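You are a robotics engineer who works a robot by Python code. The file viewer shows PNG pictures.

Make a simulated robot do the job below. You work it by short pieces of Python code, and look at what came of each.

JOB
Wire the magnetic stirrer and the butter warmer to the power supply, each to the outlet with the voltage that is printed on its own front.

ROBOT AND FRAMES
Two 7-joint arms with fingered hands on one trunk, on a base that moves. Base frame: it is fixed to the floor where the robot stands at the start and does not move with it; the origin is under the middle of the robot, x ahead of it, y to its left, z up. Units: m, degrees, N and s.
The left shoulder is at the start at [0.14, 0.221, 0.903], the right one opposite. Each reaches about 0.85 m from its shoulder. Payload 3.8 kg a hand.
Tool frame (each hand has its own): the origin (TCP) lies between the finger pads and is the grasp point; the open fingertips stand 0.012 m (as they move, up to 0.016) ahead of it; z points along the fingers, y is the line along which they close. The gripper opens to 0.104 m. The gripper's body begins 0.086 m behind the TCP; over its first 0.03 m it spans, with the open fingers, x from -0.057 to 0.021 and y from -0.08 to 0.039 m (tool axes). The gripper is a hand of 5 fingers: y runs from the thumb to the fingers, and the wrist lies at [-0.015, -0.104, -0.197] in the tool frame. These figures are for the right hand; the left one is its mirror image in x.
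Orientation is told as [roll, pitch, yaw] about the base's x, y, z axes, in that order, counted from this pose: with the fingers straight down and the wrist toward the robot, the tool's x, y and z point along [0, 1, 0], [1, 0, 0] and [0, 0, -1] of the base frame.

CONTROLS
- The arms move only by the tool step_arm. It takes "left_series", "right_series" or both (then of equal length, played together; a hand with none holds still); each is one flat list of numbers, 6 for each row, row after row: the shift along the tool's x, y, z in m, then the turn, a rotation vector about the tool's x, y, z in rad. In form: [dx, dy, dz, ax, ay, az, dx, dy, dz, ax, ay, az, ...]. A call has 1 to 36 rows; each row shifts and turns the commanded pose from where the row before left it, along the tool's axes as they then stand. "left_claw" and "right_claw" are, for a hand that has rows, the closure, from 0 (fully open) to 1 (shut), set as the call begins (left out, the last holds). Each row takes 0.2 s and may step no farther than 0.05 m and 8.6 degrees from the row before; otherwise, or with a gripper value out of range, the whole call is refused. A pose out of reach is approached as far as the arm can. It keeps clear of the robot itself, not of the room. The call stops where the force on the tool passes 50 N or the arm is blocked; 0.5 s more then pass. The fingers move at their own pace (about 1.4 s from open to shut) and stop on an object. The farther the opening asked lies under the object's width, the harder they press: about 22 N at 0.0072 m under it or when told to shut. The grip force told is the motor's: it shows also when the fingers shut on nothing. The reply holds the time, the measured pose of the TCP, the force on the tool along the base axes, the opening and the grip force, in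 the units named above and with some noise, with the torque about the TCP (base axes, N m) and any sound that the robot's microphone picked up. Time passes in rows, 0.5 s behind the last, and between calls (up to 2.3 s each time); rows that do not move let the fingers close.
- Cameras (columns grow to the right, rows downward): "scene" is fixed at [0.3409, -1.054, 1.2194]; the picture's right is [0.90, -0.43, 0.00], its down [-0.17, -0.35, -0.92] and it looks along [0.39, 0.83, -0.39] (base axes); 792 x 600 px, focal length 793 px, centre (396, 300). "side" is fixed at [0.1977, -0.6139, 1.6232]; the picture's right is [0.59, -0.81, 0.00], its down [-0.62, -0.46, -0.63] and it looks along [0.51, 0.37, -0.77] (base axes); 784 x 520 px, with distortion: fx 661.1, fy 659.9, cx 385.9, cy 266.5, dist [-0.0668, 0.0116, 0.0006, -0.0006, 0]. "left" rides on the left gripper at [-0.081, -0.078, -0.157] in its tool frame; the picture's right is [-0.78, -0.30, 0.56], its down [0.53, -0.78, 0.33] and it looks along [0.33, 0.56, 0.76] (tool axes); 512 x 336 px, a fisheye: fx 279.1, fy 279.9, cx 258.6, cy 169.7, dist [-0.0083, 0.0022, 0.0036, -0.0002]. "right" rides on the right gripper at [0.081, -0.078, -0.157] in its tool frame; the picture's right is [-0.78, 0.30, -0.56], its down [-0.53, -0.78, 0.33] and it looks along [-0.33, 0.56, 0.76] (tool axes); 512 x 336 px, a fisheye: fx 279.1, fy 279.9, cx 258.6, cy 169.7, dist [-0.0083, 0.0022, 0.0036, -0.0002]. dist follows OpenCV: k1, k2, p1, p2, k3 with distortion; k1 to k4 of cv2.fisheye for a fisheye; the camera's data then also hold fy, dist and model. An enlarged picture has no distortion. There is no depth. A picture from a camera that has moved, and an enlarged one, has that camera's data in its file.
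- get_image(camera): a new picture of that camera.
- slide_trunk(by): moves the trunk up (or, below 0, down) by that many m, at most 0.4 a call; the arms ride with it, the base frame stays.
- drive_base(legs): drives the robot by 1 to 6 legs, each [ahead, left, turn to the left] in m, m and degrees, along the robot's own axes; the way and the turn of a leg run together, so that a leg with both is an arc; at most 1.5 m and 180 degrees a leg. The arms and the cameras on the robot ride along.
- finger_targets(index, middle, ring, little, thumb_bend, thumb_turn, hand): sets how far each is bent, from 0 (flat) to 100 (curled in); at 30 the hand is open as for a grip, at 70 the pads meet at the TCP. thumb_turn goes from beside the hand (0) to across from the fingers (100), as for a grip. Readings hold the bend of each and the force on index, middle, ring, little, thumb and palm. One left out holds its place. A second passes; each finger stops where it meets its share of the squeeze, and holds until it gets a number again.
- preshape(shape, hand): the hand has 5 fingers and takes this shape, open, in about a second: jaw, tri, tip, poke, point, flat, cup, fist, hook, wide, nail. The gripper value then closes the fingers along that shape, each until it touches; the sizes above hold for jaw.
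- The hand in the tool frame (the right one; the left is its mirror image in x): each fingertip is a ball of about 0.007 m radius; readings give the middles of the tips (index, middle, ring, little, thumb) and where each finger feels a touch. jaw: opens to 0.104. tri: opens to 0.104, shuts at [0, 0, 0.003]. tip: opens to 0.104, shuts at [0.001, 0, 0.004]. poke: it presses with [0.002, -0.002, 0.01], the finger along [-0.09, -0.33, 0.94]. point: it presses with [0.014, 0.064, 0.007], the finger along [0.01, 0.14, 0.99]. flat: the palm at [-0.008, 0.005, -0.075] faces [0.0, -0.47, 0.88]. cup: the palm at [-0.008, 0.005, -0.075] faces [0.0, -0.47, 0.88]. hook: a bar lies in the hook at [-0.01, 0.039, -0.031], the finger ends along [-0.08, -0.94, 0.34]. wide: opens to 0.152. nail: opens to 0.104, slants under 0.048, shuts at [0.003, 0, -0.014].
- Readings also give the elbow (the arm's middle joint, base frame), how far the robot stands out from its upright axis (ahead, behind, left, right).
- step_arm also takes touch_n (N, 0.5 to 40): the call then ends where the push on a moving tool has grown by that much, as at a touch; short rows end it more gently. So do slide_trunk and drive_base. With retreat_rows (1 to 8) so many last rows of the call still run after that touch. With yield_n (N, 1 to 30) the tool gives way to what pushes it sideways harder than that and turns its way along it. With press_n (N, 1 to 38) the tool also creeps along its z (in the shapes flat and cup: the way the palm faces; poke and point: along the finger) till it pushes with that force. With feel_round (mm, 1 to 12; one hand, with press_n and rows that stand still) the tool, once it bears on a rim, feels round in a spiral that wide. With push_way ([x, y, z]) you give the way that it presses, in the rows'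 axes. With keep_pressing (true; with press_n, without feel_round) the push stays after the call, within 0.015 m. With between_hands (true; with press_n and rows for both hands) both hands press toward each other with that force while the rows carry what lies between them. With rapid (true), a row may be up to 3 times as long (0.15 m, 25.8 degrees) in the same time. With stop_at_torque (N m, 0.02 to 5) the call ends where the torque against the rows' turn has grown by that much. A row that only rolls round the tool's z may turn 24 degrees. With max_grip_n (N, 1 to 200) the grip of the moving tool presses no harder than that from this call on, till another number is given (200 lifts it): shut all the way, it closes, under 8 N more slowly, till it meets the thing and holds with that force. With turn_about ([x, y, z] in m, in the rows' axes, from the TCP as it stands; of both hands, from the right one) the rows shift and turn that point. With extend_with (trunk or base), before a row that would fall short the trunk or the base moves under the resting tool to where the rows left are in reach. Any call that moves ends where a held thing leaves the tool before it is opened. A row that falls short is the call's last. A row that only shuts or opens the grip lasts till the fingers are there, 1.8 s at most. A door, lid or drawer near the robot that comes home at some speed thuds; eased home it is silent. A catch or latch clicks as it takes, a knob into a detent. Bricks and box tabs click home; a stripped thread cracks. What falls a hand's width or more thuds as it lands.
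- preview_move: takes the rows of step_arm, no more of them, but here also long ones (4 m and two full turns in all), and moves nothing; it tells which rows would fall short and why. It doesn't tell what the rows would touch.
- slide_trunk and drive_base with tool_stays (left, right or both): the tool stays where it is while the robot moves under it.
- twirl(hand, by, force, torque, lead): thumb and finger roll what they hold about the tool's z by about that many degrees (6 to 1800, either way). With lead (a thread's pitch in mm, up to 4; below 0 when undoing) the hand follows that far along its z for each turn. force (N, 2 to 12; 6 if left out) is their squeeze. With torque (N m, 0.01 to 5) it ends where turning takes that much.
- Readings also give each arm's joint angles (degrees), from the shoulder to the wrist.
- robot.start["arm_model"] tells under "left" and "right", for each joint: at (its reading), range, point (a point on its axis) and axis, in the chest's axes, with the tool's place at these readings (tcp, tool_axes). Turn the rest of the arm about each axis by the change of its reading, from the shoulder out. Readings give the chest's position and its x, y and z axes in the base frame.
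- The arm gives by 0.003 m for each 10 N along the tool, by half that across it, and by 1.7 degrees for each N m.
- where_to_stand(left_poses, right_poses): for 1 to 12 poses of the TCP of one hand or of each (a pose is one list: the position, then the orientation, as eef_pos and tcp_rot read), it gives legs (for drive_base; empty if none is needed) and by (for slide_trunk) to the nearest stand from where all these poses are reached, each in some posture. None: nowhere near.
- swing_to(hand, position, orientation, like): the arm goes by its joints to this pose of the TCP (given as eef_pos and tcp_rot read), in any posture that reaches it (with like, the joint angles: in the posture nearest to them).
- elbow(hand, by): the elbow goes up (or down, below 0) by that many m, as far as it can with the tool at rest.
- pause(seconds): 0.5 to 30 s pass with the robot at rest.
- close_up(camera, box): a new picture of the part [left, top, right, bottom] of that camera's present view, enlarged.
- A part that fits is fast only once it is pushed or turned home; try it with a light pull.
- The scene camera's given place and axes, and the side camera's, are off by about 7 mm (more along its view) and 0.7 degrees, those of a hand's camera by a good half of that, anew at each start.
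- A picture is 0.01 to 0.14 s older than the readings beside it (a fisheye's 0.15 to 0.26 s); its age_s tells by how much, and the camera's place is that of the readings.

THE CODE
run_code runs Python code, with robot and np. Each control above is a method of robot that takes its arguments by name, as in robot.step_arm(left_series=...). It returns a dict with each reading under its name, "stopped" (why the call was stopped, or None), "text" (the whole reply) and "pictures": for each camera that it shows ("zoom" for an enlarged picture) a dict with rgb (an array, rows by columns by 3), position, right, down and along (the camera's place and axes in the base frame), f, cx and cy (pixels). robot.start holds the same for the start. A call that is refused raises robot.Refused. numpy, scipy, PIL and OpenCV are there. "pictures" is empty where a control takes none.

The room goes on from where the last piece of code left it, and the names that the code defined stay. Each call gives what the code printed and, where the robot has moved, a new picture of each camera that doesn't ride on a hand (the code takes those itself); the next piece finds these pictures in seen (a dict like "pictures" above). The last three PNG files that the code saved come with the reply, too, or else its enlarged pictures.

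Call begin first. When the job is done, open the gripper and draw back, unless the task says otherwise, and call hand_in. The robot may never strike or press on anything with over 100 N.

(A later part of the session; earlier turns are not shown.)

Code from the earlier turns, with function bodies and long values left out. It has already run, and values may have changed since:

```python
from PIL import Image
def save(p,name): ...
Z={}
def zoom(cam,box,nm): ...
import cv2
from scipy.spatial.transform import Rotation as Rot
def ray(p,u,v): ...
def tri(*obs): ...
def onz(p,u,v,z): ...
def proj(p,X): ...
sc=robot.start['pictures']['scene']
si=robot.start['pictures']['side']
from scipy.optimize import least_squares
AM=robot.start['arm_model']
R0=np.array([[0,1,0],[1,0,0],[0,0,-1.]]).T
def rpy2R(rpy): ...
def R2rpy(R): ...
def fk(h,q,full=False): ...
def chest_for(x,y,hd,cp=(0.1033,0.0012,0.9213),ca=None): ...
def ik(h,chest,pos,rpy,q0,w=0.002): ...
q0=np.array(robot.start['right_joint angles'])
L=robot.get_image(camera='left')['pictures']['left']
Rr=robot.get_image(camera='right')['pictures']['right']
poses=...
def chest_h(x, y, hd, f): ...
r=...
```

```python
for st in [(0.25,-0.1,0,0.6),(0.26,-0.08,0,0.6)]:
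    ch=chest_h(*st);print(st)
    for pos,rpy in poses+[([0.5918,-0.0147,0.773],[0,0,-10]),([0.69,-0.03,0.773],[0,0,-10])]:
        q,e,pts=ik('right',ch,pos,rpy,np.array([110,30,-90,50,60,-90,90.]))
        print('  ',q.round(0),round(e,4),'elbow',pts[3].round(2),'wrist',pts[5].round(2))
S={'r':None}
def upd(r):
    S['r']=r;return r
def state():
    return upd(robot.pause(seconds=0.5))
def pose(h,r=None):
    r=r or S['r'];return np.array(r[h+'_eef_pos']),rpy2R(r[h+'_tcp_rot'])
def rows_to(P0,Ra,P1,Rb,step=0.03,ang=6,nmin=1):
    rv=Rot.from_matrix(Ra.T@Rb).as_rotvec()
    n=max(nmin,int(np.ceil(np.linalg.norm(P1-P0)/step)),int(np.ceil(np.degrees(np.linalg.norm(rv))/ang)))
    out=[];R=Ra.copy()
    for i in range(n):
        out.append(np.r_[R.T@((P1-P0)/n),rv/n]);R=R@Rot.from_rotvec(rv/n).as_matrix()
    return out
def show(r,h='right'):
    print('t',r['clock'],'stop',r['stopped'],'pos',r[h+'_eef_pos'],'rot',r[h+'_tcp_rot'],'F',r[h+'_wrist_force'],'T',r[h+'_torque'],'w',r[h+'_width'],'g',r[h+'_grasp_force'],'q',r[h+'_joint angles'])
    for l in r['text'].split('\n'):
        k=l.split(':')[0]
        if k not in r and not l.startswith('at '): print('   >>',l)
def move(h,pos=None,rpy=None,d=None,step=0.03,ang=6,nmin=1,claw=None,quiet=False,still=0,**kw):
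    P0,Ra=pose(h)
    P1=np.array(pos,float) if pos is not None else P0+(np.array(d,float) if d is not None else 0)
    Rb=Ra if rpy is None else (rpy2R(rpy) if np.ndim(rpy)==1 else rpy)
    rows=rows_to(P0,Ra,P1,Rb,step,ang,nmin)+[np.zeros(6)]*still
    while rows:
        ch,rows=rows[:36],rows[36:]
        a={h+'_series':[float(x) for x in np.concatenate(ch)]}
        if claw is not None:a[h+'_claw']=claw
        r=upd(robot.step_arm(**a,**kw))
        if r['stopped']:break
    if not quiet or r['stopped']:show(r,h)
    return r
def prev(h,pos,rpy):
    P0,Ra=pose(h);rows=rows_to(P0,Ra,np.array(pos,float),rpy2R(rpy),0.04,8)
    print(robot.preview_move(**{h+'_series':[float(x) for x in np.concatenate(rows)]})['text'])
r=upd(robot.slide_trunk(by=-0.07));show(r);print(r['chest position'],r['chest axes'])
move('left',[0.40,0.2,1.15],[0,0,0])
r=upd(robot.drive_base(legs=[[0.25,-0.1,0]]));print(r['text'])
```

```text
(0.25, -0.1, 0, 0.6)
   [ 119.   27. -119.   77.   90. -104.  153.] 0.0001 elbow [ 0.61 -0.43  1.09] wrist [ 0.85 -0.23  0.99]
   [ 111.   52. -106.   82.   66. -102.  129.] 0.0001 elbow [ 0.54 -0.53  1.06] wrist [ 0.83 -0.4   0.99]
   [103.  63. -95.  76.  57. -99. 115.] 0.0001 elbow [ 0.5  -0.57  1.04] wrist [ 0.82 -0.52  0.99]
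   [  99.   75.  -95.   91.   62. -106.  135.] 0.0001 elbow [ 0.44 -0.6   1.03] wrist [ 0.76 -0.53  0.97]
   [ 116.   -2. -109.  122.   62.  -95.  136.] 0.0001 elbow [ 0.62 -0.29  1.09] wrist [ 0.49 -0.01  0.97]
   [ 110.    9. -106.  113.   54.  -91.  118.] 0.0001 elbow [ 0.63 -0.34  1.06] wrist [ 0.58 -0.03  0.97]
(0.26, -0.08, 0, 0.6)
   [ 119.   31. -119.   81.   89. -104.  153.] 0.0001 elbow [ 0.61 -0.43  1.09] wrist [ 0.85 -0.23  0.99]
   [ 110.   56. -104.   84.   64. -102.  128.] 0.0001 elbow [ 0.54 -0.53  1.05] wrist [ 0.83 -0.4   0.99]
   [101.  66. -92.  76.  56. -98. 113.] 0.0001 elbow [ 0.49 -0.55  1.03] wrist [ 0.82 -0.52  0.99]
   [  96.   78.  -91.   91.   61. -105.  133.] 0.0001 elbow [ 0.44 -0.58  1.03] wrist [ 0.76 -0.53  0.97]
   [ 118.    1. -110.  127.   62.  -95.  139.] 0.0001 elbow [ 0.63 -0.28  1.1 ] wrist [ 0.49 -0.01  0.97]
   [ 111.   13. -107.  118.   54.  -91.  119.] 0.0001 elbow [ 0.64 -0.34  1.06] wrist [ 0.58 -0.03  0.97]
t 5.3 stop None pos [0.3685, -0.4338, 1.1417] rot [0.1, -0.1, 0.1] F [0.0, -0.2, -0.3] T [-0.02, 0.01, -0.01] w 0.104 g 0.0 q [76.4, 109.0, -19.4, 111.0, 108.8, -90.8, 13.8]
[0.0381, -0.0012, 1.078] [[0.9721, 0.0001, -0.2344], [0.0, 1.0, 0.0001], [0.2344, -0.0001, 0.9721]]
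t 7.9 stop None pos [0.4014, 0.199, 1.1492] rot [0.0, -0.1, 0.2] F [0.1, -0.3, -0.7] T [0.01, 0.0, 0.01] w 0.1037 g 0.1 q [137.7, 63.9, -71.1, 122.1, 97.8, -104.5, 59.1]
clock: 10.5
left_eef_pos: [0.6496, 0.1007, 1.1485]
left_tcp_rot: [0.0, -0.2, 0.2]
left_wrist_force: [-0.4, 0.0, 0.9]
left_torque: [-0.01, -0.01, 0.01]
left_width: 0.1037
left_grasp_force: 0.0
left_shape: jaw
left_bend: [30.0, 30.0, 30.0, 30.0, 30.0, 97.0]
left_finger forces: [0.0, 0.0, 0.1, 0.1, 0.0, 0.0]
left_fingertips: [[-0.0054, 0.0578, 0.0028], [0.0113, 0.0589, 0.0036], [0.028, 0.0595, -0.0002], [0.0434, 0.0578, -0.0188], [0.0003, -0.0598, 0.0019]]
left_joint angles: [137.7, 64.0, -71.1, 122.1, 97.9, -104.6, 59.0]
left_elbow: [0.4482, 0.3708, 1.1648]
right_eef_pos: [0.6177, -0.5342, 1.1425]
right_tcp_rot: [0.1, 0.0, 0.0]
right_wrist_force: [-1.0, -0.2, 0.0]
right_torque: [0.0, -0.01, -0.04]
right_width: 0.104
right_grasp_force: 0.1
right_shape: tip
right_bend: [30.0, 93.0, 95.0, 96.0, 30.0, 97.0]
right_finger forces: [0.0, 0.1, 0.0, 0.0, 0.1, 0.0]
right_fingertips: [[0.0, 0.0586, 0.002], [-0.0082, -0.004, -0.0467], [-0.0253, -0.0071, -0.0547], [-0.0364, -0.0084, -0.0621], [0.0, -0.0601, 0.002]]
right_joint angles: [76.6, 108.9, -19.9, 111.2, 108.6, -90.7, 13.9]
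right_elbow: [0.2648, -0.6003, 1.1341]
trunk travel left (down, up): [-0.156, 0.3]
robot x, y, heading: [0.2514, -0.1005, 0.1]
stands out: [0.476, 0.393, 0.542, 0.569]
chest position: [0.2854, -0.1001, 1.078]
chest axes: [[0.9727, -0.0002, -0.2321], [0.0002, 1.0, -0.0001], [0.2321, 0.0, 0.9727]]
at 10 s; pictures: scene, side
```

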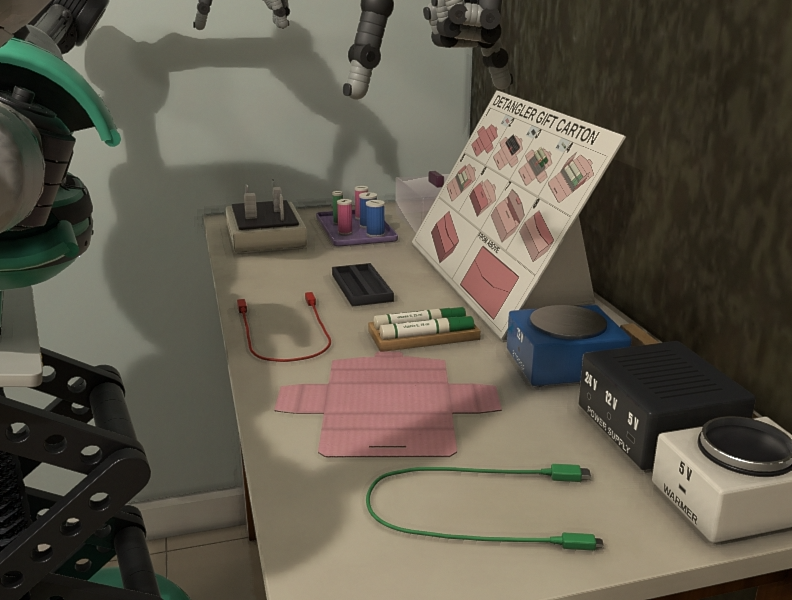

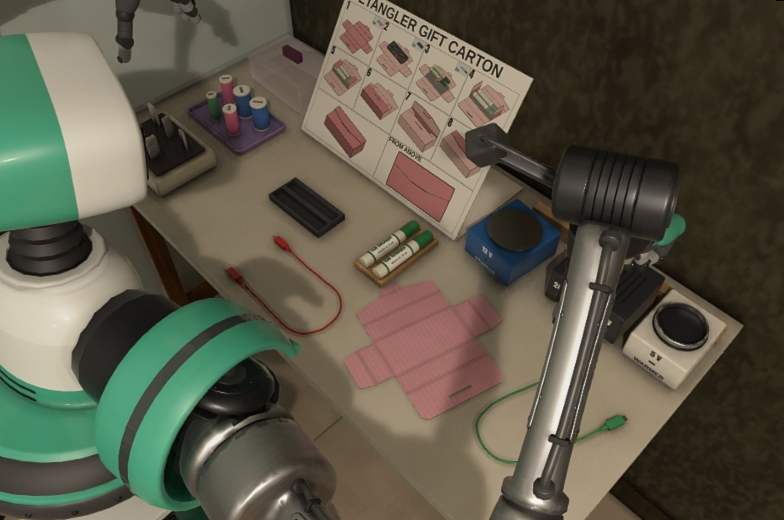

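```python
move('right',[0.66,-0.56,0.92],[0,-20,0])
def img(cam,nm=None):
    p=robot.get_image(camera=cam)['pictures'][cam]
    if nm: Z[nm]=p;save(p,nm+'.png')
    return p
def zat(cam,X,half,nm,p=None):
    p=p or img(cam)
    u,v=proj(p,X);H,W=p['rgb'].shape[:2];hh=half*H/W
    u=np.clip(u,half,W-half);v=np.clip(v,hh,H-hh)
    return zoom(cam,[float(u-half),float(v-hh),float(u+half),float(v+hh)],nm)
p=img('right','r1')
z=zat('right',[0.845,-0.508,0.795],55,'r1_ps',p);print({k:v for k,v in z.items() if k!='rgb'},z['rgb'].shape)
zat('right',[0.848,-0.3375,0.795],43,'r1_st',p);
```

```text
t 12.7 stop None pos [0.6605, -0.5595, 0.919] rot [0.1, -20.1, 0.3] F [-0.7, -1.0, 0.4] T [-0.02, 0.02, 0.01] w 0.104 g 0.0 q [88.2, 129.6, -81.4, 132.7, 88.7, -24.1, 7.5]
{'position': array([ 0.5315, -0.4784,  1.0404]), 'right': array([ 0.0894, -0.7762,  0.624 ]), 'down': array([-0.6131, -0.5367, -0.5798]), 'along': array([ 0.785 , -0.3307, -0.5239]), 'f': 1168.4, 'cx': 583.7, 'cy': 366.9, 'age_s': 0.228} (512, 512, 3)
at 13 s; pictures: scene, side, r1.png, r1_ps.png, r1_st.png
```

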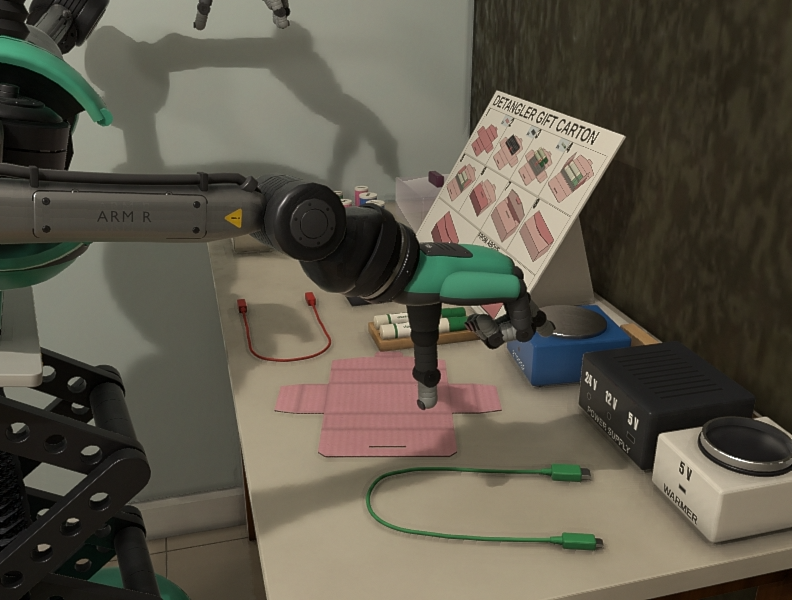

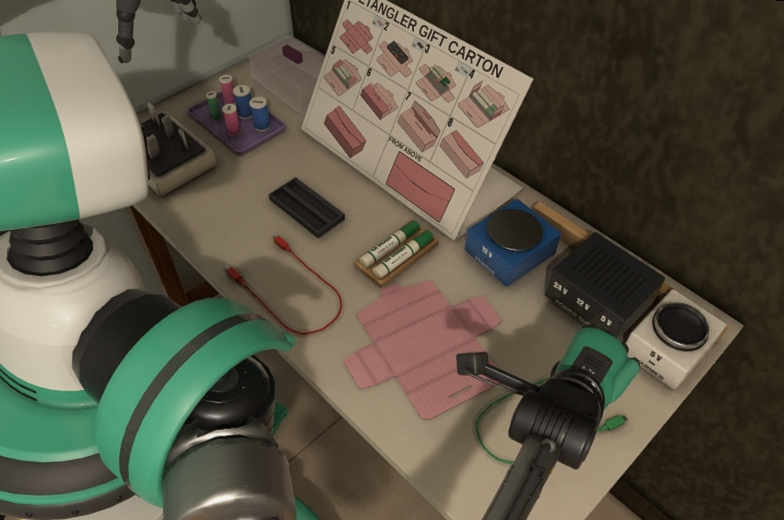

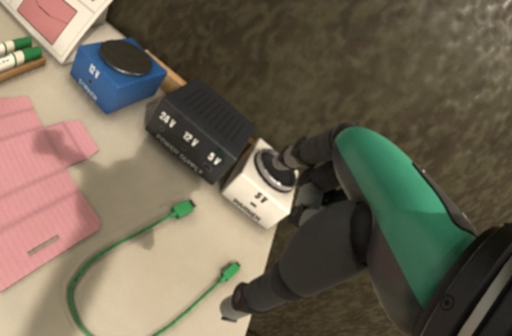

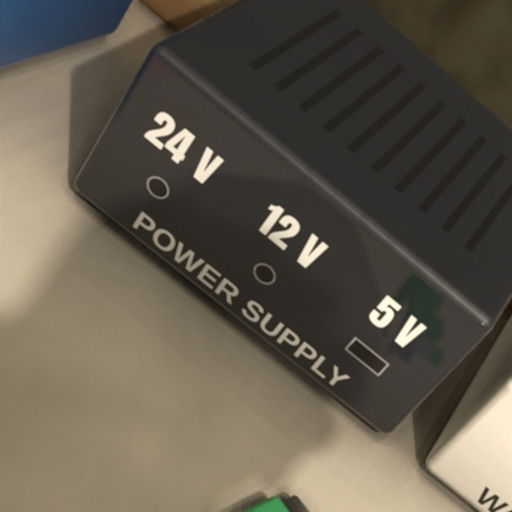

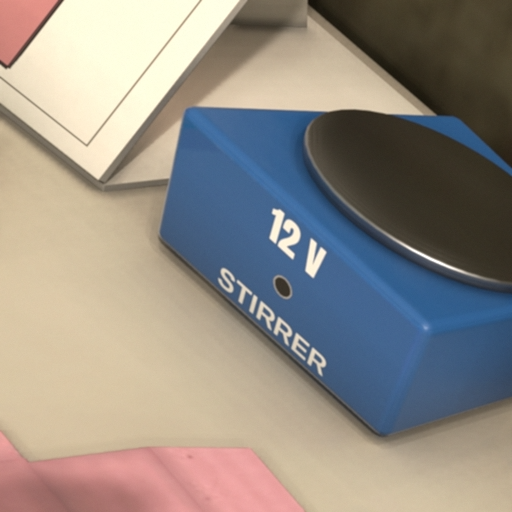

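```python
FACE={'st':dict(O=np.array([0.848,-0.3375,0.795]),yaw=-18.),'ps':dict(O=np.array([0.845,-0.508,0.795]),yaw=-10.),'wa':dict(O=np.array([0.8233,-0.635,0.795]),yaw=-13.)}
HW={'st':0.055,'ps':0.07,'wa':0.05}
VIEWS=[]
def zbox(cam,pts,p=None,margin=4,nm=None):
    p=p or img(cam)
    uv=np.array([proj(p,X) for X in pts]);H,W=p['rgb'].shape[:2]
    lo=uv.min(0)-margin;hi=uv.max(0)+margin;c=(lo+hi)/2
    if cam in('left','right'): hw=hh=max((hi-lo).max()/2,30)
    else:
        hw=max((hi-lo)[0]/2,(hi-lo)[1]/2*W/H,W/12);hh=hw*H/W
    if not(0<c[0]<W and 0<c[1]<H): return None
    box=[max(0,c[0]-hw),max(0,c[1]-hh),min(W,c[0]+hw),min(H,c[1]+hh)]
    z=robot.close_up(camera=cam,box=[float(x) for x in box])['pictures']['zoom'];z['cam']=cam
    if nm: Z[nm]=z;save(z,nm+'.png')
    return z
def faxes(yaw):
    y=np.radians(yaw);return np.array([np.cos(y),np.sin(y),0]),np.array([np.sin(y),-np.cos(y),0]),np.array([0,0,-1.])
def grab(cam,faces=('st','ps','wa')):
    p=img(cam);vid=len(VIEWS);V=dict(cam=cam,z={},full=p)
    if cam in('left','right'):
        r=state();V['P'],V['R']=pose(cam)
    for k in faces:
        n,u,v=faxes(FACE[k]['yaw']);O=FACE[k]['O']
        z=zbox(cam,[O+s*HW[k]*u+t*0.028*v for s in(-1,1) for t in(-1,1)],p)
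        if z is not None:V['z'][k]=z
    VIEWS.append(V);return V
grab('right')
for pos,rpy in [([0.70,-0.45,0.90],[0,-20,10]),([0.68,-0.52,0.93],[0,-10,-35]),([0.64,-0.48,0.88],[0,0,-70]),([0.62,-0.44,0.86],[0,0,-100])]:
    move('right',pos,rpy,still=2);grab('right')
grab('scene')
def mosaic(ims,cols,nm,size=None):
    ims=[np.asarray(i).astype(np.uint8) for i in ims]
    if size: ims=[cv2.resize(i,size,interpolation=cv2.INTER_AREA) for i in ims]
    h=max(i.shape[0] for i in ims);w=max(i.shape[1] for i in ims);rows=(len(ims)+cols-1)//cols
    M=np.zeros((rows*h,cols*w,3),np.uint8)
    for j,i in enumerate(ims):M[(j//cols)*h:(j//cols)*h+i.shape[0],(j%cols)*w:(j%cols)*w+i.shape[1]]=i
    Image.fromarray(M).save(nm+'.png')
mosaic([V['z'][k]['rgb'] if k in V['z'] else np.zeros((9,9,3)) for k in FACE for V in VIEWS],len(VIEWS),'m',(220,220))
```

```text
t 14.5 stop None pos [0.7011, -0.4492, 0.9008] rot [-0.1, -19.9, 9.6] F [0.3, -0.4, -0.2] T [0.02, 0.04, 0.0] w 0.104 g 0.0 q [88.1, 115.3, -81.6, 139.0, 63.6, -28.0, 31.8]
t 17.2 stop None pos [0.6797, -0.521, 0.9292] rot [0.0, -10.2, -34.6] F [0.2, -0.4, -0.1] T [-0.03, -0.01, 0.02] w 0.104 g 0.2 q [94.3, 107.5, -74.4, 140.0, 52.5, -75.4, 72.7]
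t 19.6 stop None pos [0.6396, -0.4784, 0.88] rot [-0.4, -0.1, -70.2] F [0.1, -0.4, 0.3] T [0.0, 0.01, -0.01] w 0.104 g 0.0 q [89.6, 90.5, -74.7, 139.2, 57.6, -107.9, 113.1]
t 22.0 stop None pos [0.6199, -0.4408, 0.8599] rot [0.0, 0.2, -100.3] F [0.5, -0.7, 0.4] T [0.0, 0.0, 0.0] w 0.104 g 0.1 q [129.0, 74.2, -120.0, 133.8, 77.0, -115.7, 155.6]
at 23 s; pictures: scene, side, m.png
```

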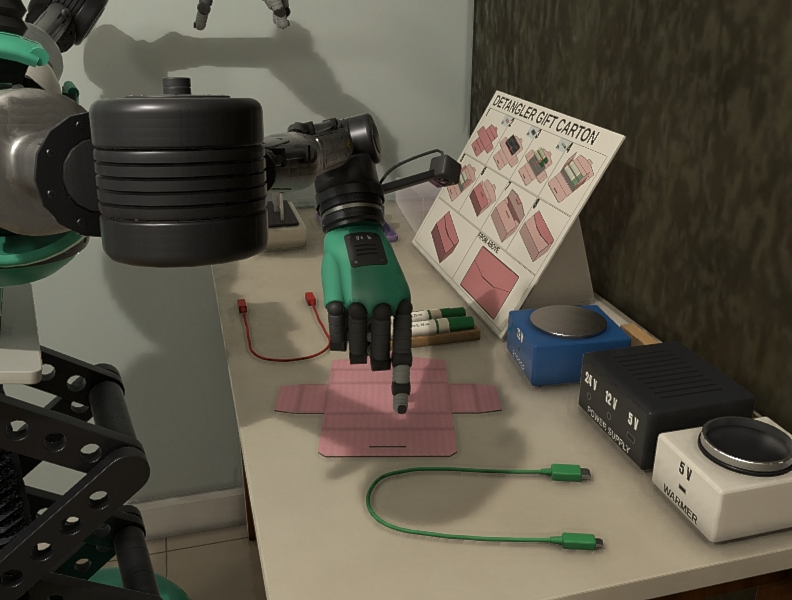

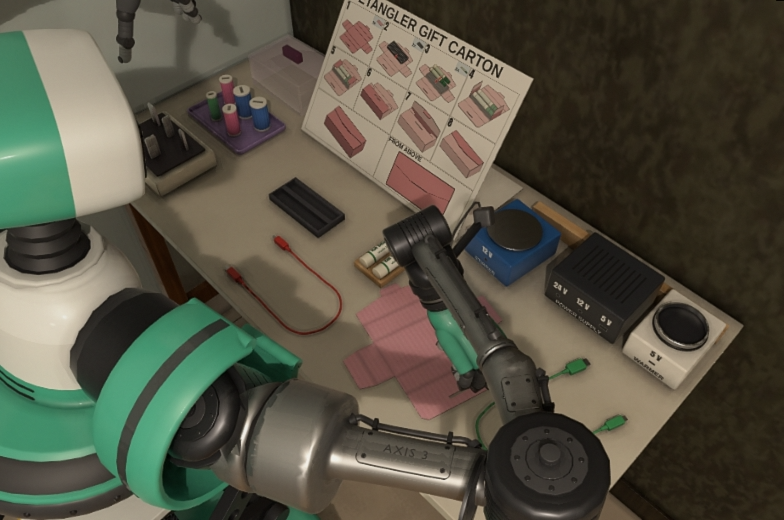

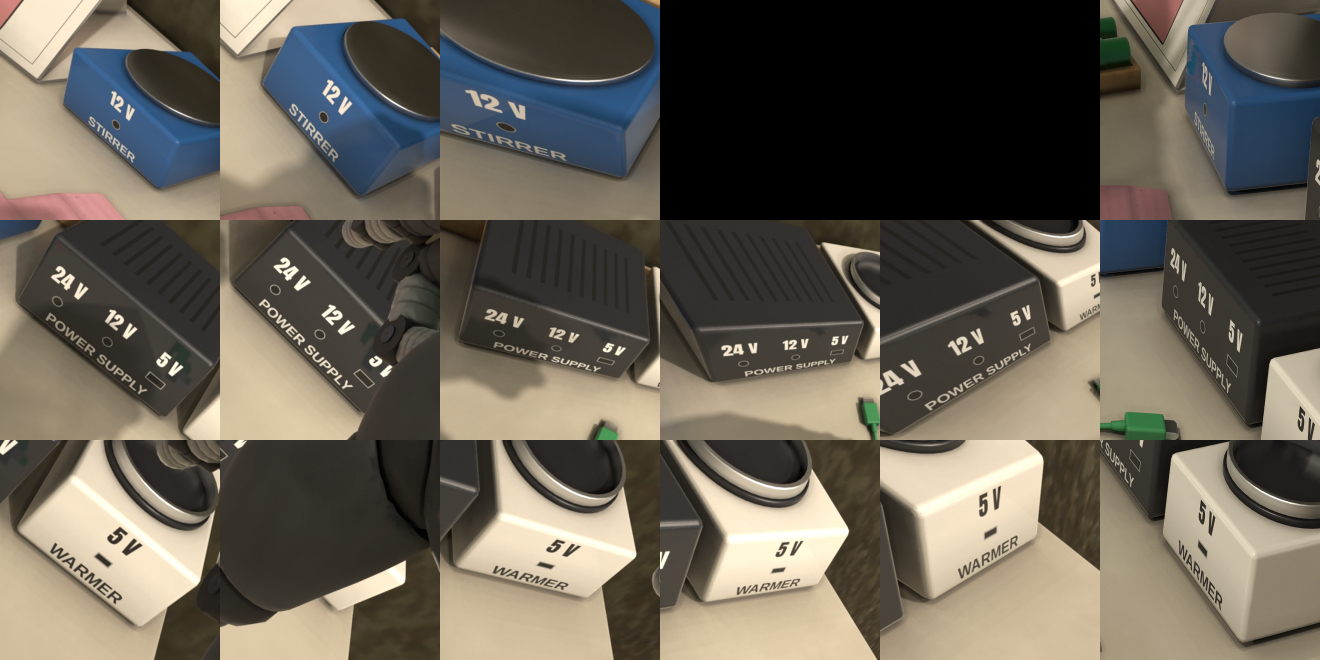

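```python
grab('side');grab('left')
CORR={c:np.zeros(6) for c in['scene','side','right','left']}
def cor(z,V=None,c=None,dv=None):
    """corrected pinhole camera: returns position, R (cols right,down,along)"""
    cam=z['cam'];c=CORR[cam] if c is None else c
    R=np.array([z['right'],z['down'],z['along']]).T;U,_,Vt=np.linalg.svd(R);R=U@Vt
    P=np.array(z['position'],float)+R@c[:3];R=R@Rot.from_rotvec(c[3:]).as_matrix()
    if dv is not None: P=P+dv[:3];R=Rot.from_rotvec(dv[3:]).as_matrix()@R
    q=dict(z);q['position']=P;q['right'],q['down'],q['along']=R.T;return q
def projN(q,X):
    D=np.asarray(X)-q['position'];zc=D@q['along']
    return np.stack([q['cx']+q['f']*(D@q['right'])/zc,q['cy']+q.get('fy',q['f'])*(D@q['down'])/zc],-1)
RES=0.0002
def rect(q,O,u,v,hw,hh,res=RES):
    xs=np.arange(-round(hw/res),round(hw/res)+1)*res;ys=np.arange(-round(hh/res),round(hh/res)+1)*res
    X=O+xs[None,:,None]*u+ys[:,None,None]*v
    m=projN(q,X).astype(np.float32)
    return cv2.remap(np.asarray(q['rgb']).astype(np.uint8),m[...,0],m[...,1],cv2.INTER_CUBIC)
def rface(z,k,dv=None):
    n,u,v=faxes(FACE[k]['yaw']);return rect(cor(z,dv=dv),FACE[k]['O'],u,v,0.07,0.035)
for k in FACE:
    mosaic([rface(V['z'][k],k) if k in V['z'] else np.zeros((9,9,3)) for V in VIEWS],2,'m_'+k)
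for V in VIEWS: print(V['cam'],[(k,z['along'],z['f']) for k,z in V['z'].items()])
```

```text
right [('st', array([ 0.7844, -0.3312, -0.5245]), 946.8), ('ps', array([ 0.7844, -0.3312, -0.5245]), 1272.6), ('wa', array([ 0.7844, -0.3312, -0.5245]), 1710.7)]
right [('st', array([ 0.8266, -0.1983, -0.5267]), 1242.4), ('ps', array([ 0.8266, -0.1983, -0.5267]), 1296.6), ('wa', array([ 0.8266, -0.1983, -0.5267]), 1458.5)]
right [('st', array([ 0.3721, -0.6606, -0.652 ]), 873.0), ('ps', array([ 0.3721, -0.6606, -0.652 ]), 909.1), ('wa', array([ 0.3721, -0.6606, -0.652 ]), 1622.2)]
right [('ps', array([-0.1277, -0.6389, -0.7586]), 563.8), ('wa', array([-0.1277, -0.6389, -0.7586]), 1195.0)]
right [('ps', array([-0.4291, -0.4844, -0.7624]), 538.6), ('wa', array([-0.4291, -0.4844, -0.7624]), 1009.4)]
scene [('st', array([ 0.3949,  0.8337, -0.386 ]), 4755.8), ('ps', array([ 0.3949,  0.8337, -0.386 ]), 3853.7), ('wa', array([ 0.3949,  0.8337, -0.386 ]), 3741.2)]
side [('st', array([ 0.5102,  0.3736, -0.7747]), 3940.7), ('ps', array([ 0.5102,  0.3736, -0.7747]), 3882.7), ('wa', array([ 0.5102,  0.3736, -0.7747]), 3807.2)]
left [('st', array([ 0.5553,  0.3344, -0.7614]), 840.3)]
at 23 s; pictures: scene, side, m_st.png, m_ps.png, m_wa.png
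```

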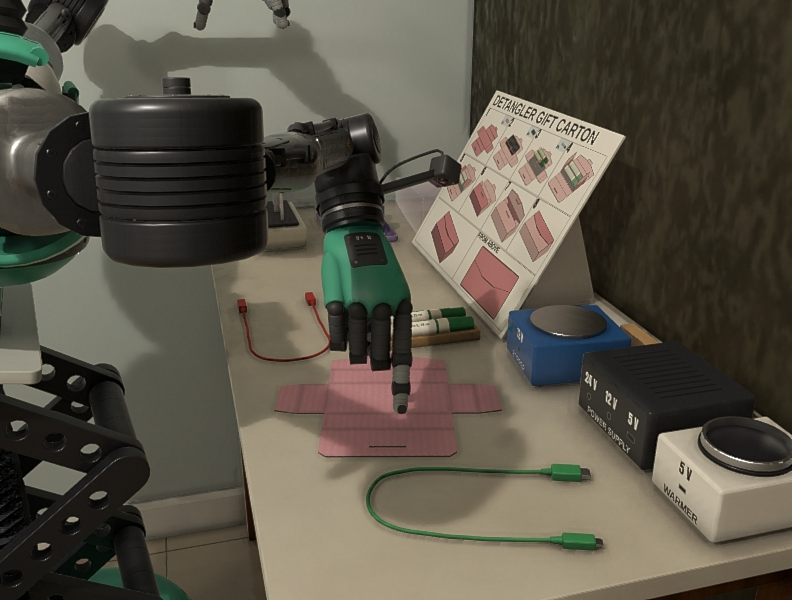

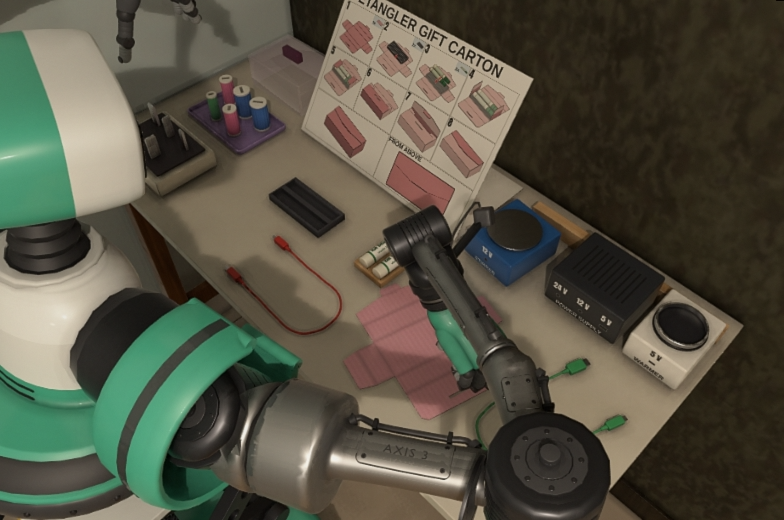

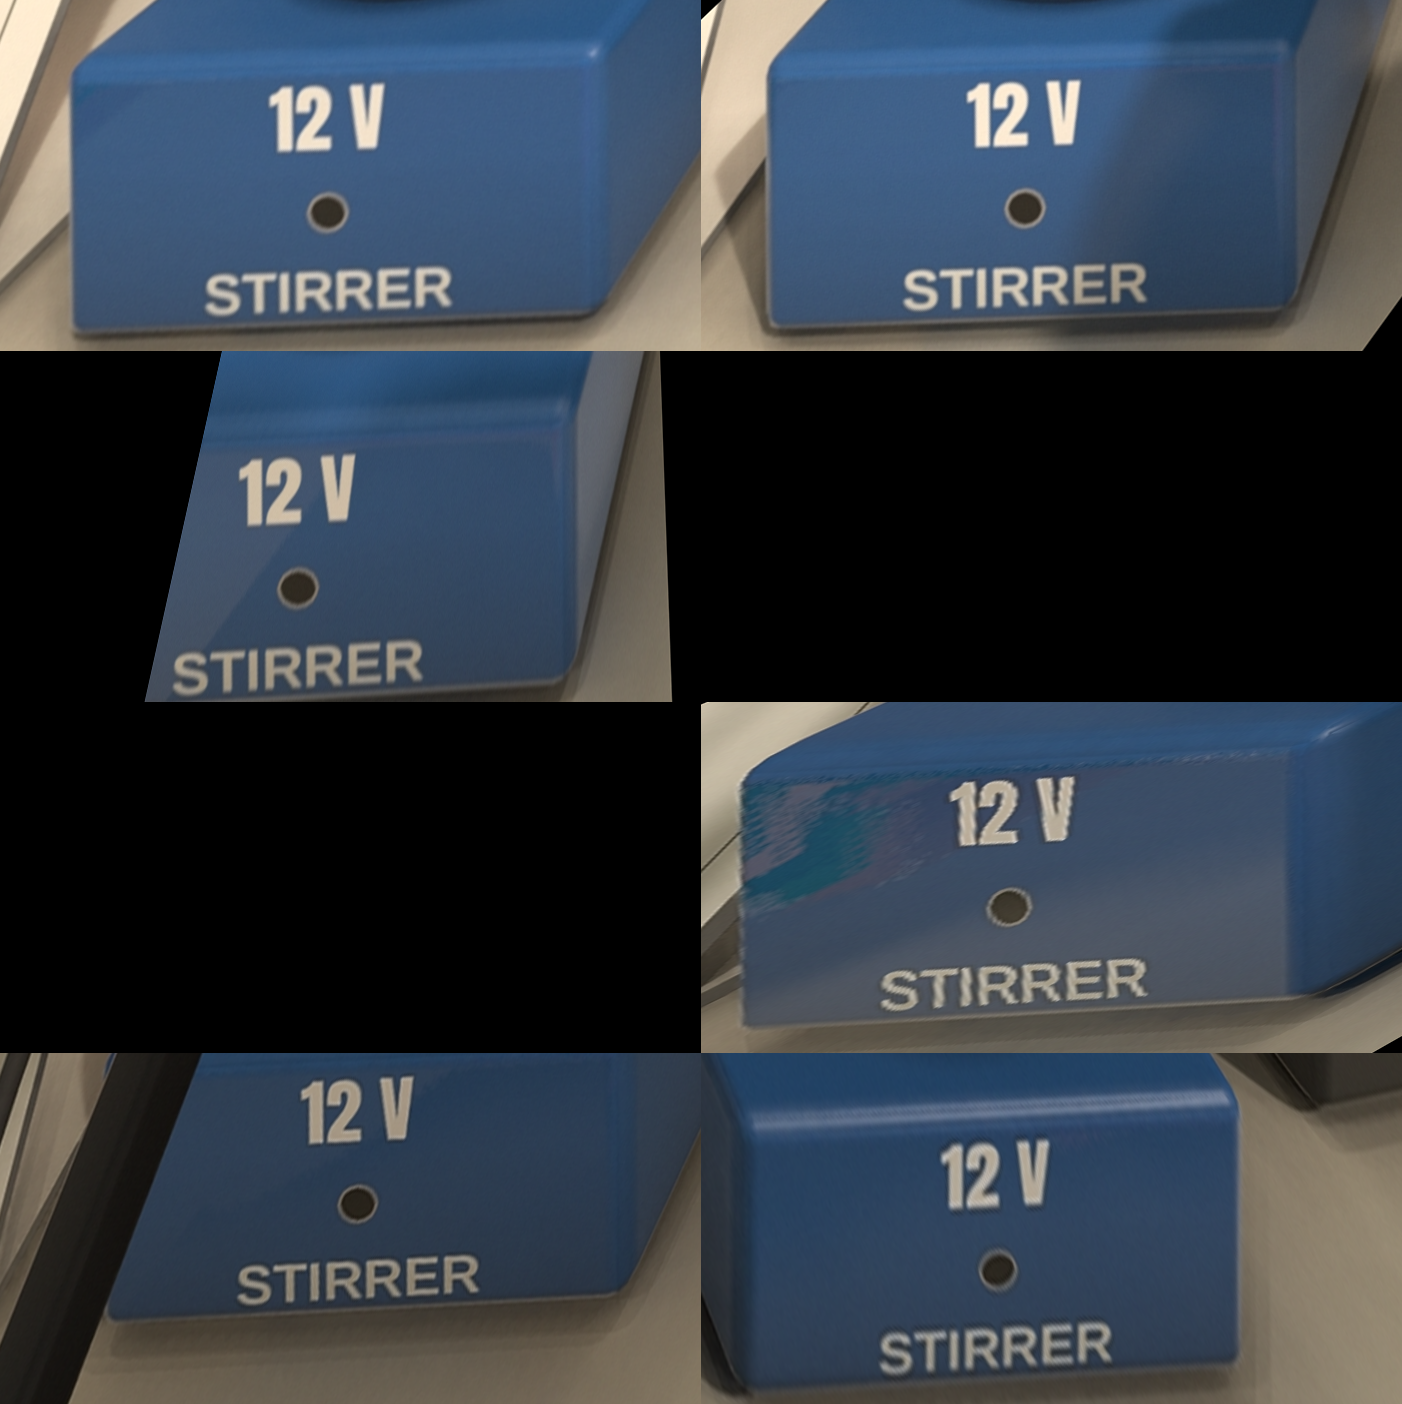

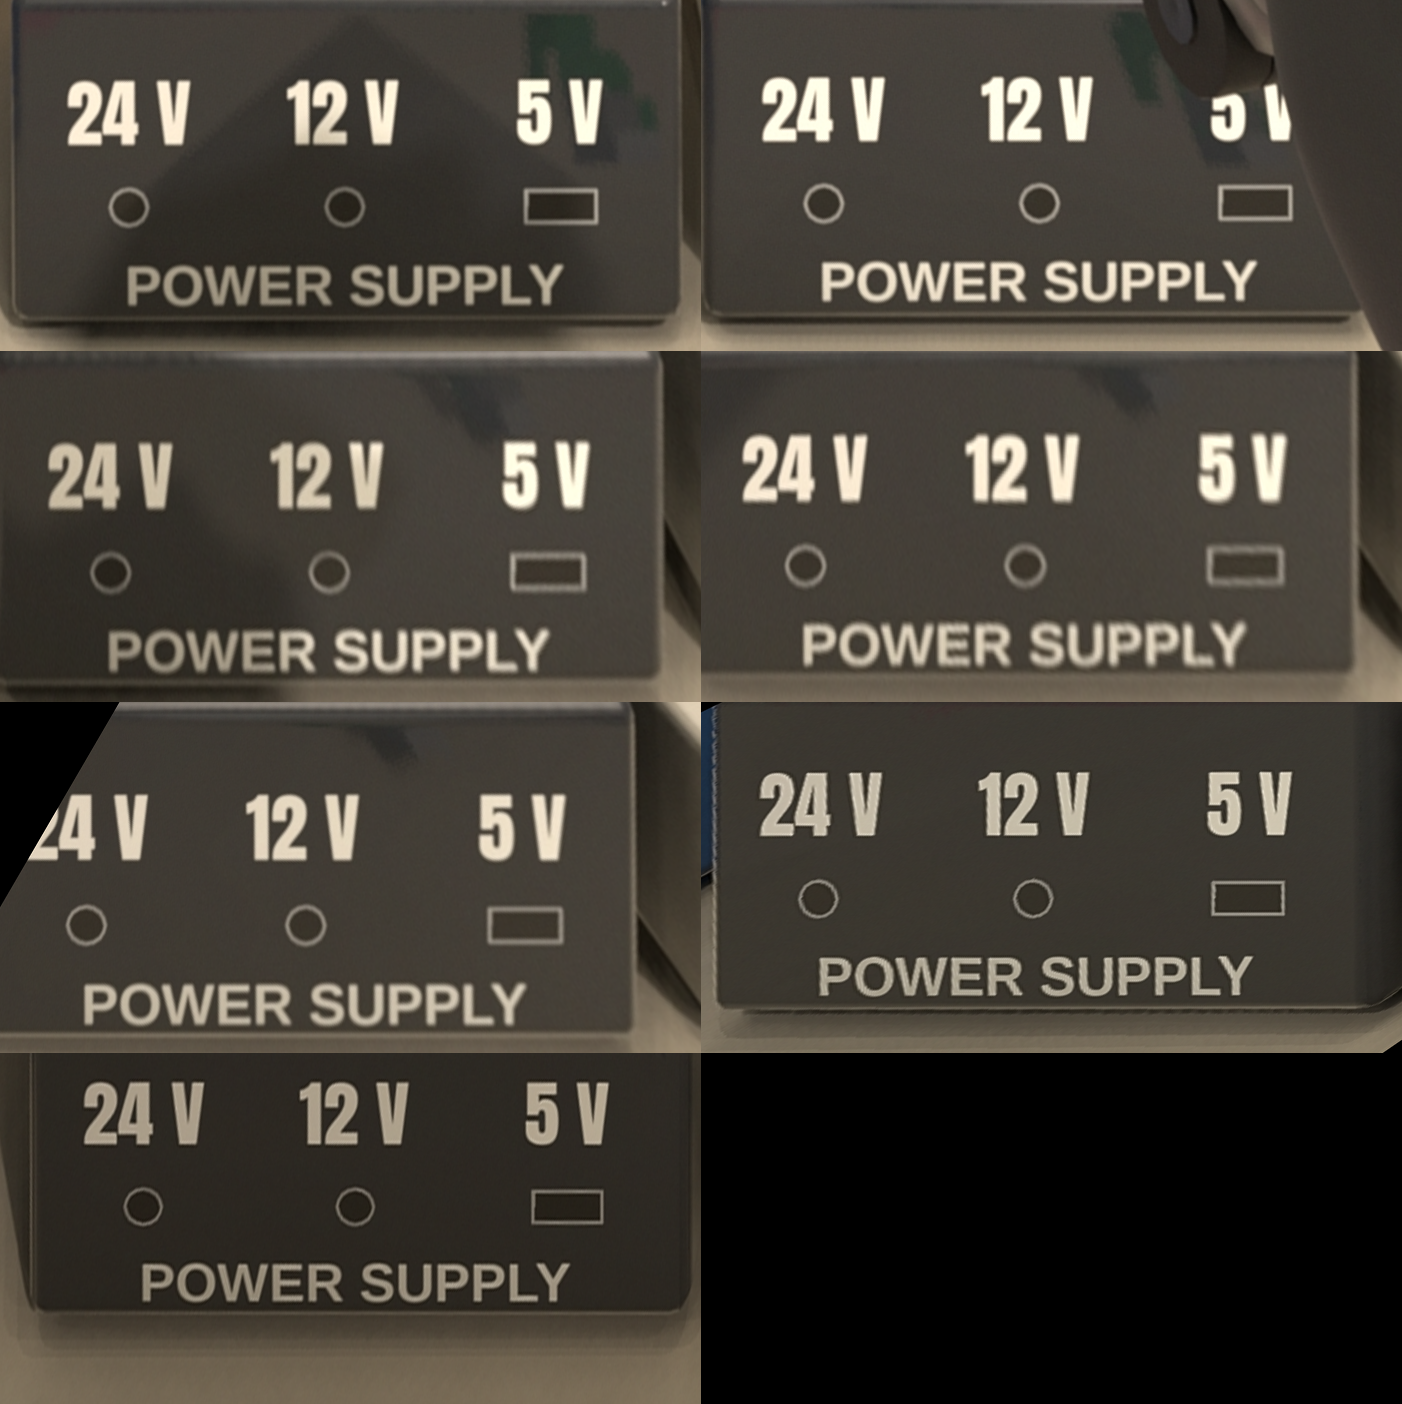

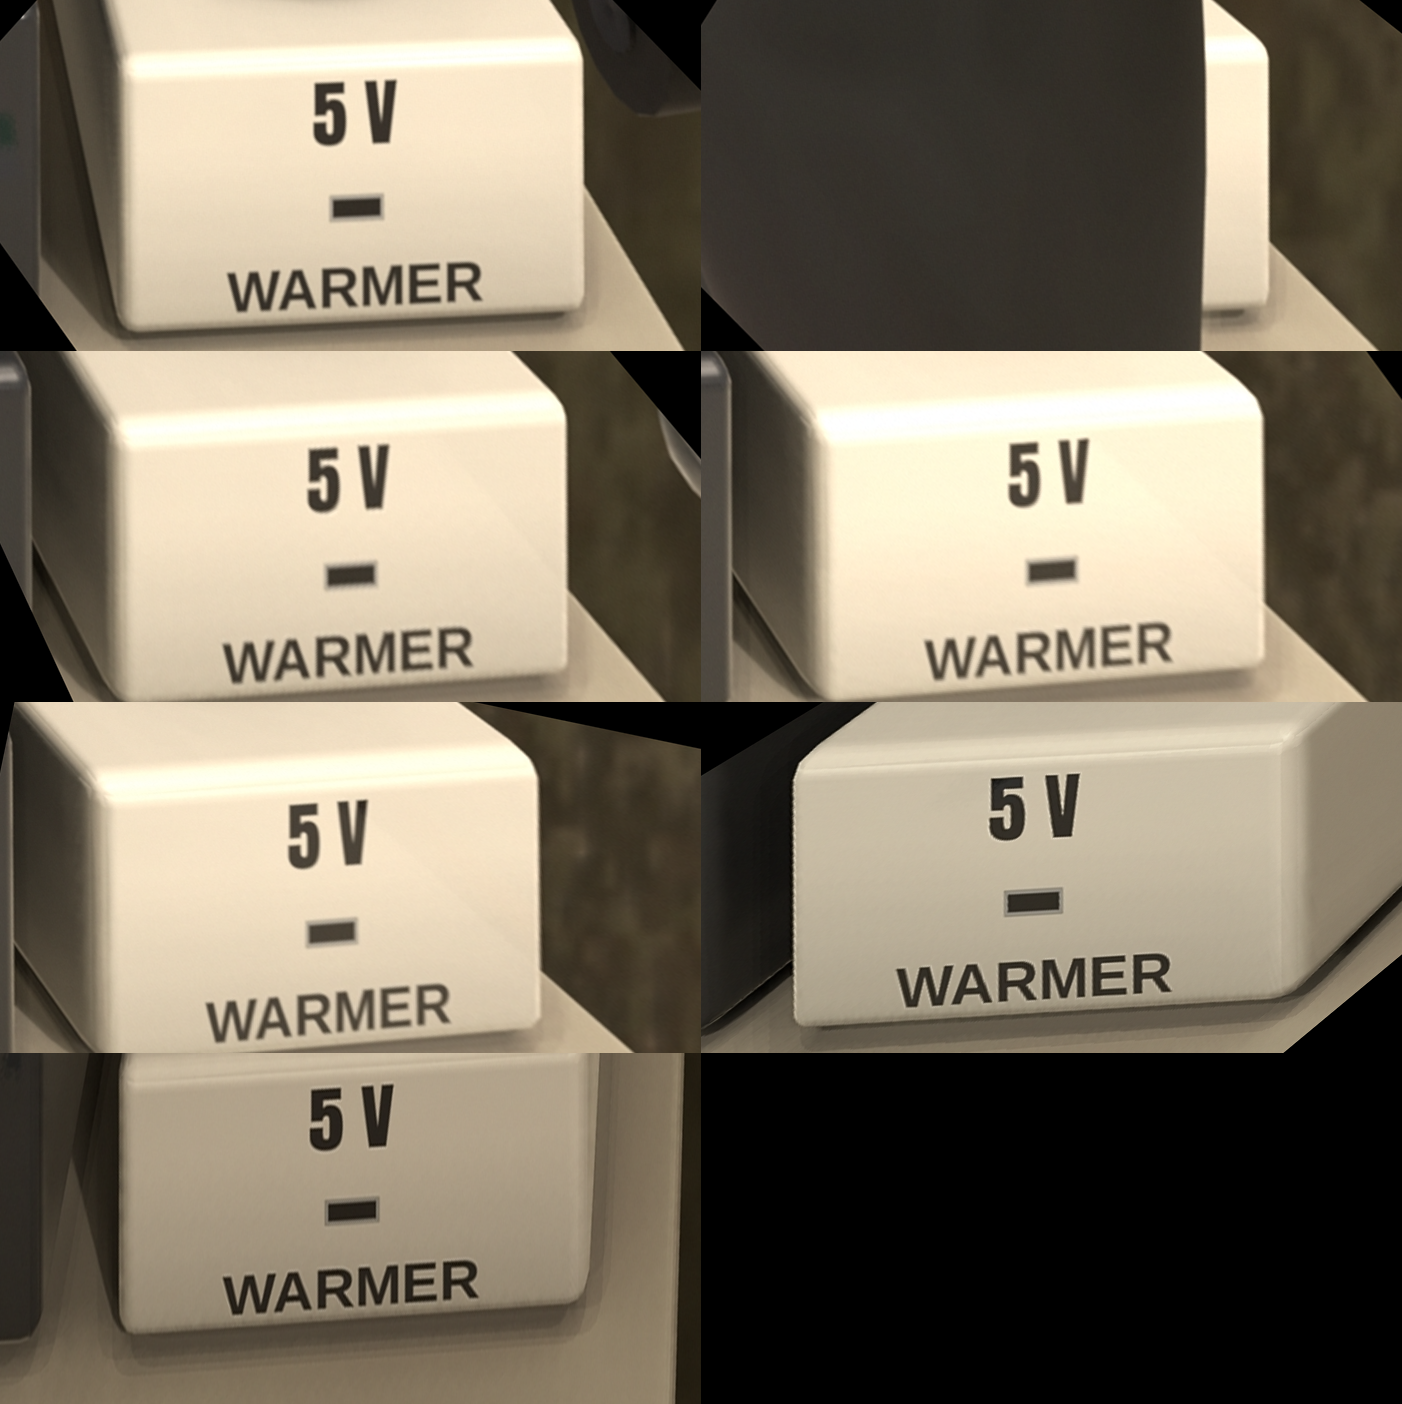

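```python
FACE['st']['yaw']=-15.;FACE['wa']['yaw']=-10.
def gray(i): return cv2.GaussianBlur(cv2.cvtColor(i,cv2.COLOR_RGB2GRAY).astype(np.float32),(0,0),1.2)
def match(I,T,c=None,rad=None):
    I=gray(I) if I.ndim==3 else I;T=gray(T) if T.ndim==3 else T
    M=cv2.matchTemplate(I,T,cv2.TM_CCOEFF_NORMED);h,w=T.shape
    if c is not None:
        yy,xx=np.mgrid[:M.shape[0],:M.shape[1]];M=np.where((abs(xx+(w-1)/2-c[0])<=rad)&(abs(yy+(h-1)/2-c[1])<=rad),M,-1)
    y,x=np.unravel_index(M.argmax(),M.shape);s=M[y,x];dx=dy=0
    if 0<x<M.shape[1]-1 and 0<y<M.shape[0]-1:
        dx=0.5*(M[y,x-1]-M[y,x+1])/(M[y,x-1]-2*s+M[y,x+1]-1e-9);dy=0.5*(M[y-1,x]-M[y+1,x])/(M[y-1,x]-2*s+M[y+1,x]-1e-9)
    return np.array([x+dx+(w-1)/2,y+dy+(h-1)/2]),float(s)
# features relative to the (middle) socket in rectified px: (dx,dy,halfw,halfh)
FEAT={'st':[(0,0,30,30),(0,-92,65,42),(-75,78,52,28),(75,78,52,28)],
      'ps':[(0,0,30,30),(-216,0,30,30),(216,0,46,28),(0,-92,65,42),(-216,-92,70,42),(216,-92,52,42),(-160,78,62,26),(160,78,62,26)],
      'wa':[(0,0,36,24),(0,-92,52,42),(-75,78,58,28),(75,78,58,28)]}
seed={'st':(327,212),'ps':(344,206),'wa':(356,207)}
def sock_center(I,c,hw,hh):
    G=gray(I);x,y=int(round(c[0])),int(round(c[1]))
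    T=G[y-hh:y+hh+1,x-hw:x+hw+1][::-1,::-1].copy()
    m,s=match(G,T,(x,y),16);return (m+np.array([x,y]))/2,s
DV={i:np.zeros(6) for i in range(200)}
TPL={}
def build_tpl(first):
    for k in FACE:
        I=rface(VIEWS[0]['z'][k],k,DV[0]);c=np.array(seed[k] if first else (350,175),float)
        for _ in range(2):c,s=sock_center(I,c,*FEAT[k][0][2:])
        G=gray(I);TPL[k]=[cv2.getRectSubPix(G,(2*hw+1,2*hh+1),(c[0]+dx,c[1]+dy)) for dx,dy,hw,hh in FEAT[k]]
        print(k,c,s)
def observe(vi,rad=70):
    V=VIEWS[vi];out=[]
    for k,z in V['z'].items():
        G=gray(rface(z,k,DV[vi]));n,u,v=faxes(FACE[k]['yaw']);q=cor(z,dv=DV[vi])
        j0={'st':1,'ps':3,'wa':1}[k]
        c0,s0=match(G,TPL[k][j0],(350+FEAT[k][j0][0],175+FEAT[k][j0][1]),rad)
        if s0<0.8:continue
        c0=c0-np.array(FEAT[k][j0][:2])
        for j,(dx,dy,hw,hh) in enumerate(FEAT[k]):
            c,s=match(G,TPL[k][j],c0+[dx,dy],16)
            if s>0.85:
                X=FACE[k]['O']+(c[0]-350)*RES*u+(c[1]-175)*RES*v
                out.append((vi,k,j,projN(q,X),s))
    return out
AB={k:np.array([f[:2] for f in FEAT[k]],float)*RES for k in FACE}
cams=['scene','side','right','left']
def BA(OBS,extra=None):
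    hv=[i for i,V in enumerate(VIEWS) if V['cam'] in('left','right')]
    ks=list(FACE)
    x0=np.concatenate([CORR[c] for c in cams]+[np.r_[FACE[k]['O'],np.radians(FACE[k]['yaw'])] for k in ks]+[AB[k][1:].ravel() for k in ks]+[DV[i] for i in hv])
    def un(x):
        C={c:x[6*i:6*i+6] for i,c in enumerate(cams)};o=24
        F={k:x[o+4*i:o+4*i+4] for i,k in enumerate(ks)};o+=12;A={}
        for k in ks:
            n=2*(len(AB[k])-1);A[k]=np.vstack([[0,0],x[o:o+n].reshape(-1,2)]);o+=n
        D={i:x[o+6*j:o+6*j+6] for j,i in enumerate(hv)};return C,F,A,D
    def res(x,pr=False):
        C,F,A,D=un(x);out=[];qc={}
        for vi,k,j,uv,s in OBS:
            if (vi,k) not in qc:
                z=VIEWS[vi]['z'][k];qc[vi,k]=cor(z,c=C[z['cam']],dv=D.get(vi))
            q=qc[vi,k];n,u,v=faxes(np.degrees(F[k][3]));X=F[k][:3]+A[k][j,0]*u+A[k][j,1]*v
            out+=list((projN(q,X)-uv)/q['f']*np.linalg.norm(X-q['position'])/0.0001)
        if pr:print('rms mm',np.sqrt(np.mean(np.square(out)))*0.1,'max',np.abs(out).max()*0.1)
        for c in cams:
            sp,sr=(0.005,0.5) if c in('scene','side') else (0.003,0.3)
            out+=list(C[c][:3]/sp)+list(C[c][3:]/np.radians(sr))
        for i in hv: out+=list(D[i][:3]/0.0003)+list(D[i][3:]/np.radians(0.08))
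        out+=[(F['st'][2]-F['ps'][2])/0.0003,(F['wa'][2]-F['ps'][2])/0.0003,A['ps'][1,1]/0.0001,A['ps'][2,1]/0.0001]
        if extra: out+=list(extra(C,D))
        return np.array(out)
    s=least_squares(res,x0,x_scale=0.001,loss='soft_l1',f_scale=2,max_nfev=25);res(s.x,True)
    C,F,A,D=un(s.x)
    for c in cams:CORR[c]=C[c].copy();print(c,C[c][:3]*1000,np.degrees(C[c][3:]))
    for k in ks:FACE[k]=dict(O=F[k][:3].copy(),yaw=float(np.degrees(F[k][3])));AB[k]=A[k].copy();print(k,FACE[k],(A[k]*1000).round(1).tolist())
    for i in hv:DV[i]=D[i].copy();print(i,D[i][:3]*1000,np.degrees(D[i][3:]))
import time
for it in range(2):
    t=time.time();build_tpl(it==0)
    OBS=sum([observe(i) for i in range(len(VIEWS))],[]);print(len(OBS),[sum(o[0]==i for o in OBS) for i in range(len(VIEWS))])
    BA(OBS);print(time.time()-t)
```

```text
st [328.3571 211.0119] 0.991453230381012
ps [344.4076 206.4998] 0.9942964315414429
wa [356.3708 207.6038] 0.9959588646888733
102 [16, 11, 16, 12, 11, 16, 16, 4]
rms mm 0.09460806624088781 max 0.5933784345078323
scene [ 0.2375 -2.2609  2.827 ] [ 0.0715 -0.0138 -0.0359]
side [-5.1875 -1.8304 -4.2174] [-0.0137 -0.1704 -0.0001]
right [ 0.1921 -4.773   0.256 ] [ 0.1179 -0.1631  0.0703]
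left [ 3.1171 -3.1266 -0.8338] [ 0.084   0.051  -0.0492]
st {'O': array([ 0.8502, -0.3292,  0.7931]), 'yaw': -15.245959826582745} [[0.0, 0.0], [-0.1, -18.2], [-15.3, 15.6], [14.8, 15.5]]
ps {'O': array([ 0.8469, -0.5017,  0.7932]), 'yaw': -9.989997001637075} [[0.0, 0.0], [-43.0, -0.0], [42.9, 0.0], [-0.0, -18.4], [-43.0, -18.4], [42.9, -18.3], [-32.0, 15.4], [31.6, 15.5]]
wa {'O': array([ 0.8244, -0.6296,  0.7934]), 'yaw': -9.99805397721975} [[0.0, 0.0], [0.1, -18.3], [-14.9, 15.4], [14.8, 15.4]]
0 [ 0.3361  0.2449 -0.0095] [ 0.1022 -0.0218  0.1137]
1 [-0.3855 -0.0259  0.4791] [-0.0694  0.004  -0.0517]
2 [ 0.0393 -0.2644 -0.2468] [-0.0639  0.022  -0.0449]
3 [-0.156   0.5217 -0.9897] [0.0568 0.0568 0.0858]
4 [-0.0208 -0.0782  0.4569] [-0.0954 -0.1616 -0.0579]
7 [ 0.0678 -0.1519 -0.0701] [-0.0249 -0.0238 -0.0021]
11.161654233932495
st [349.3606 175.3023] 0.988269567489624
ps [349.7265 174.6929] 0.9819095134735107
wa [350.091  174.8883] 0.9958721399307251
102 [16, 11, 16, 12, 11, 16, 16, 4]
rms mm 0.08886352654304906 max 0.5856833334675446
scene [0.6064 1.3596 1.5097] [ 0.1038 -0.0298  0.0023]
side [-8.0515 -2.7244 -4.7071] [-0.1198 -0.0768  0.0631]
right [-2.6746 -3.2878  1.9297] [ 0.1325 -0.1961  0.1   ]
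left [-0.5931 -0.5998  0.5446] [0.1231 0.0843 0.0068]
st {'O': array([ 0.8518, -0.3278,  0.7885]), 'yaw': -15.795251405450953} [[0.0, 0.0], [-0.2, -18.4], [-15.4, 15.9], [15.0, 15.6]]
ps {'O': array([ 0.8485, -0.5011,  0.7885]), 'yaw': -9.985440996453878} [[0.0, 0.0], [-43.4, -0.0], [43.4, 0.0], [-0.1, -18.6], [-43.5, -18.6], [43.4, -18.6], [-32.3, 15.6], [32.1, 15.6]]
wa {'O': array([ 0.8258, -0.6297,  0.7886]), 'yaw': -10.000172215522419} [[0.0, 0.0], [-0.0, -18.5], [-15.1, 15.7], [15.1, 15.7]]
0 [0.1303 0.1621 0.0031] [ 0.0787 -0.0314  0.0734]
1 [-0.3515 -0.1371  0.4273] [-0.051  -0.025  -0.0392]
2 [ 0.2149 -0.2671 -0.2025] [-0.0655 -0.0044 -0.0592]
3 [ 0.0141  0.1985 -0.9403] [0.1013 0.0791 0.0992]
4 [-0.038   0.0107  0.4022] [-0.0367 -0.0896 -0.0587]
7 [0.0094 0.0032 0.0011] [-0.0069 -0.0033 -0.0071]
7.206895112991333
at 23 s; pictures: none, as the robot has not moved
```

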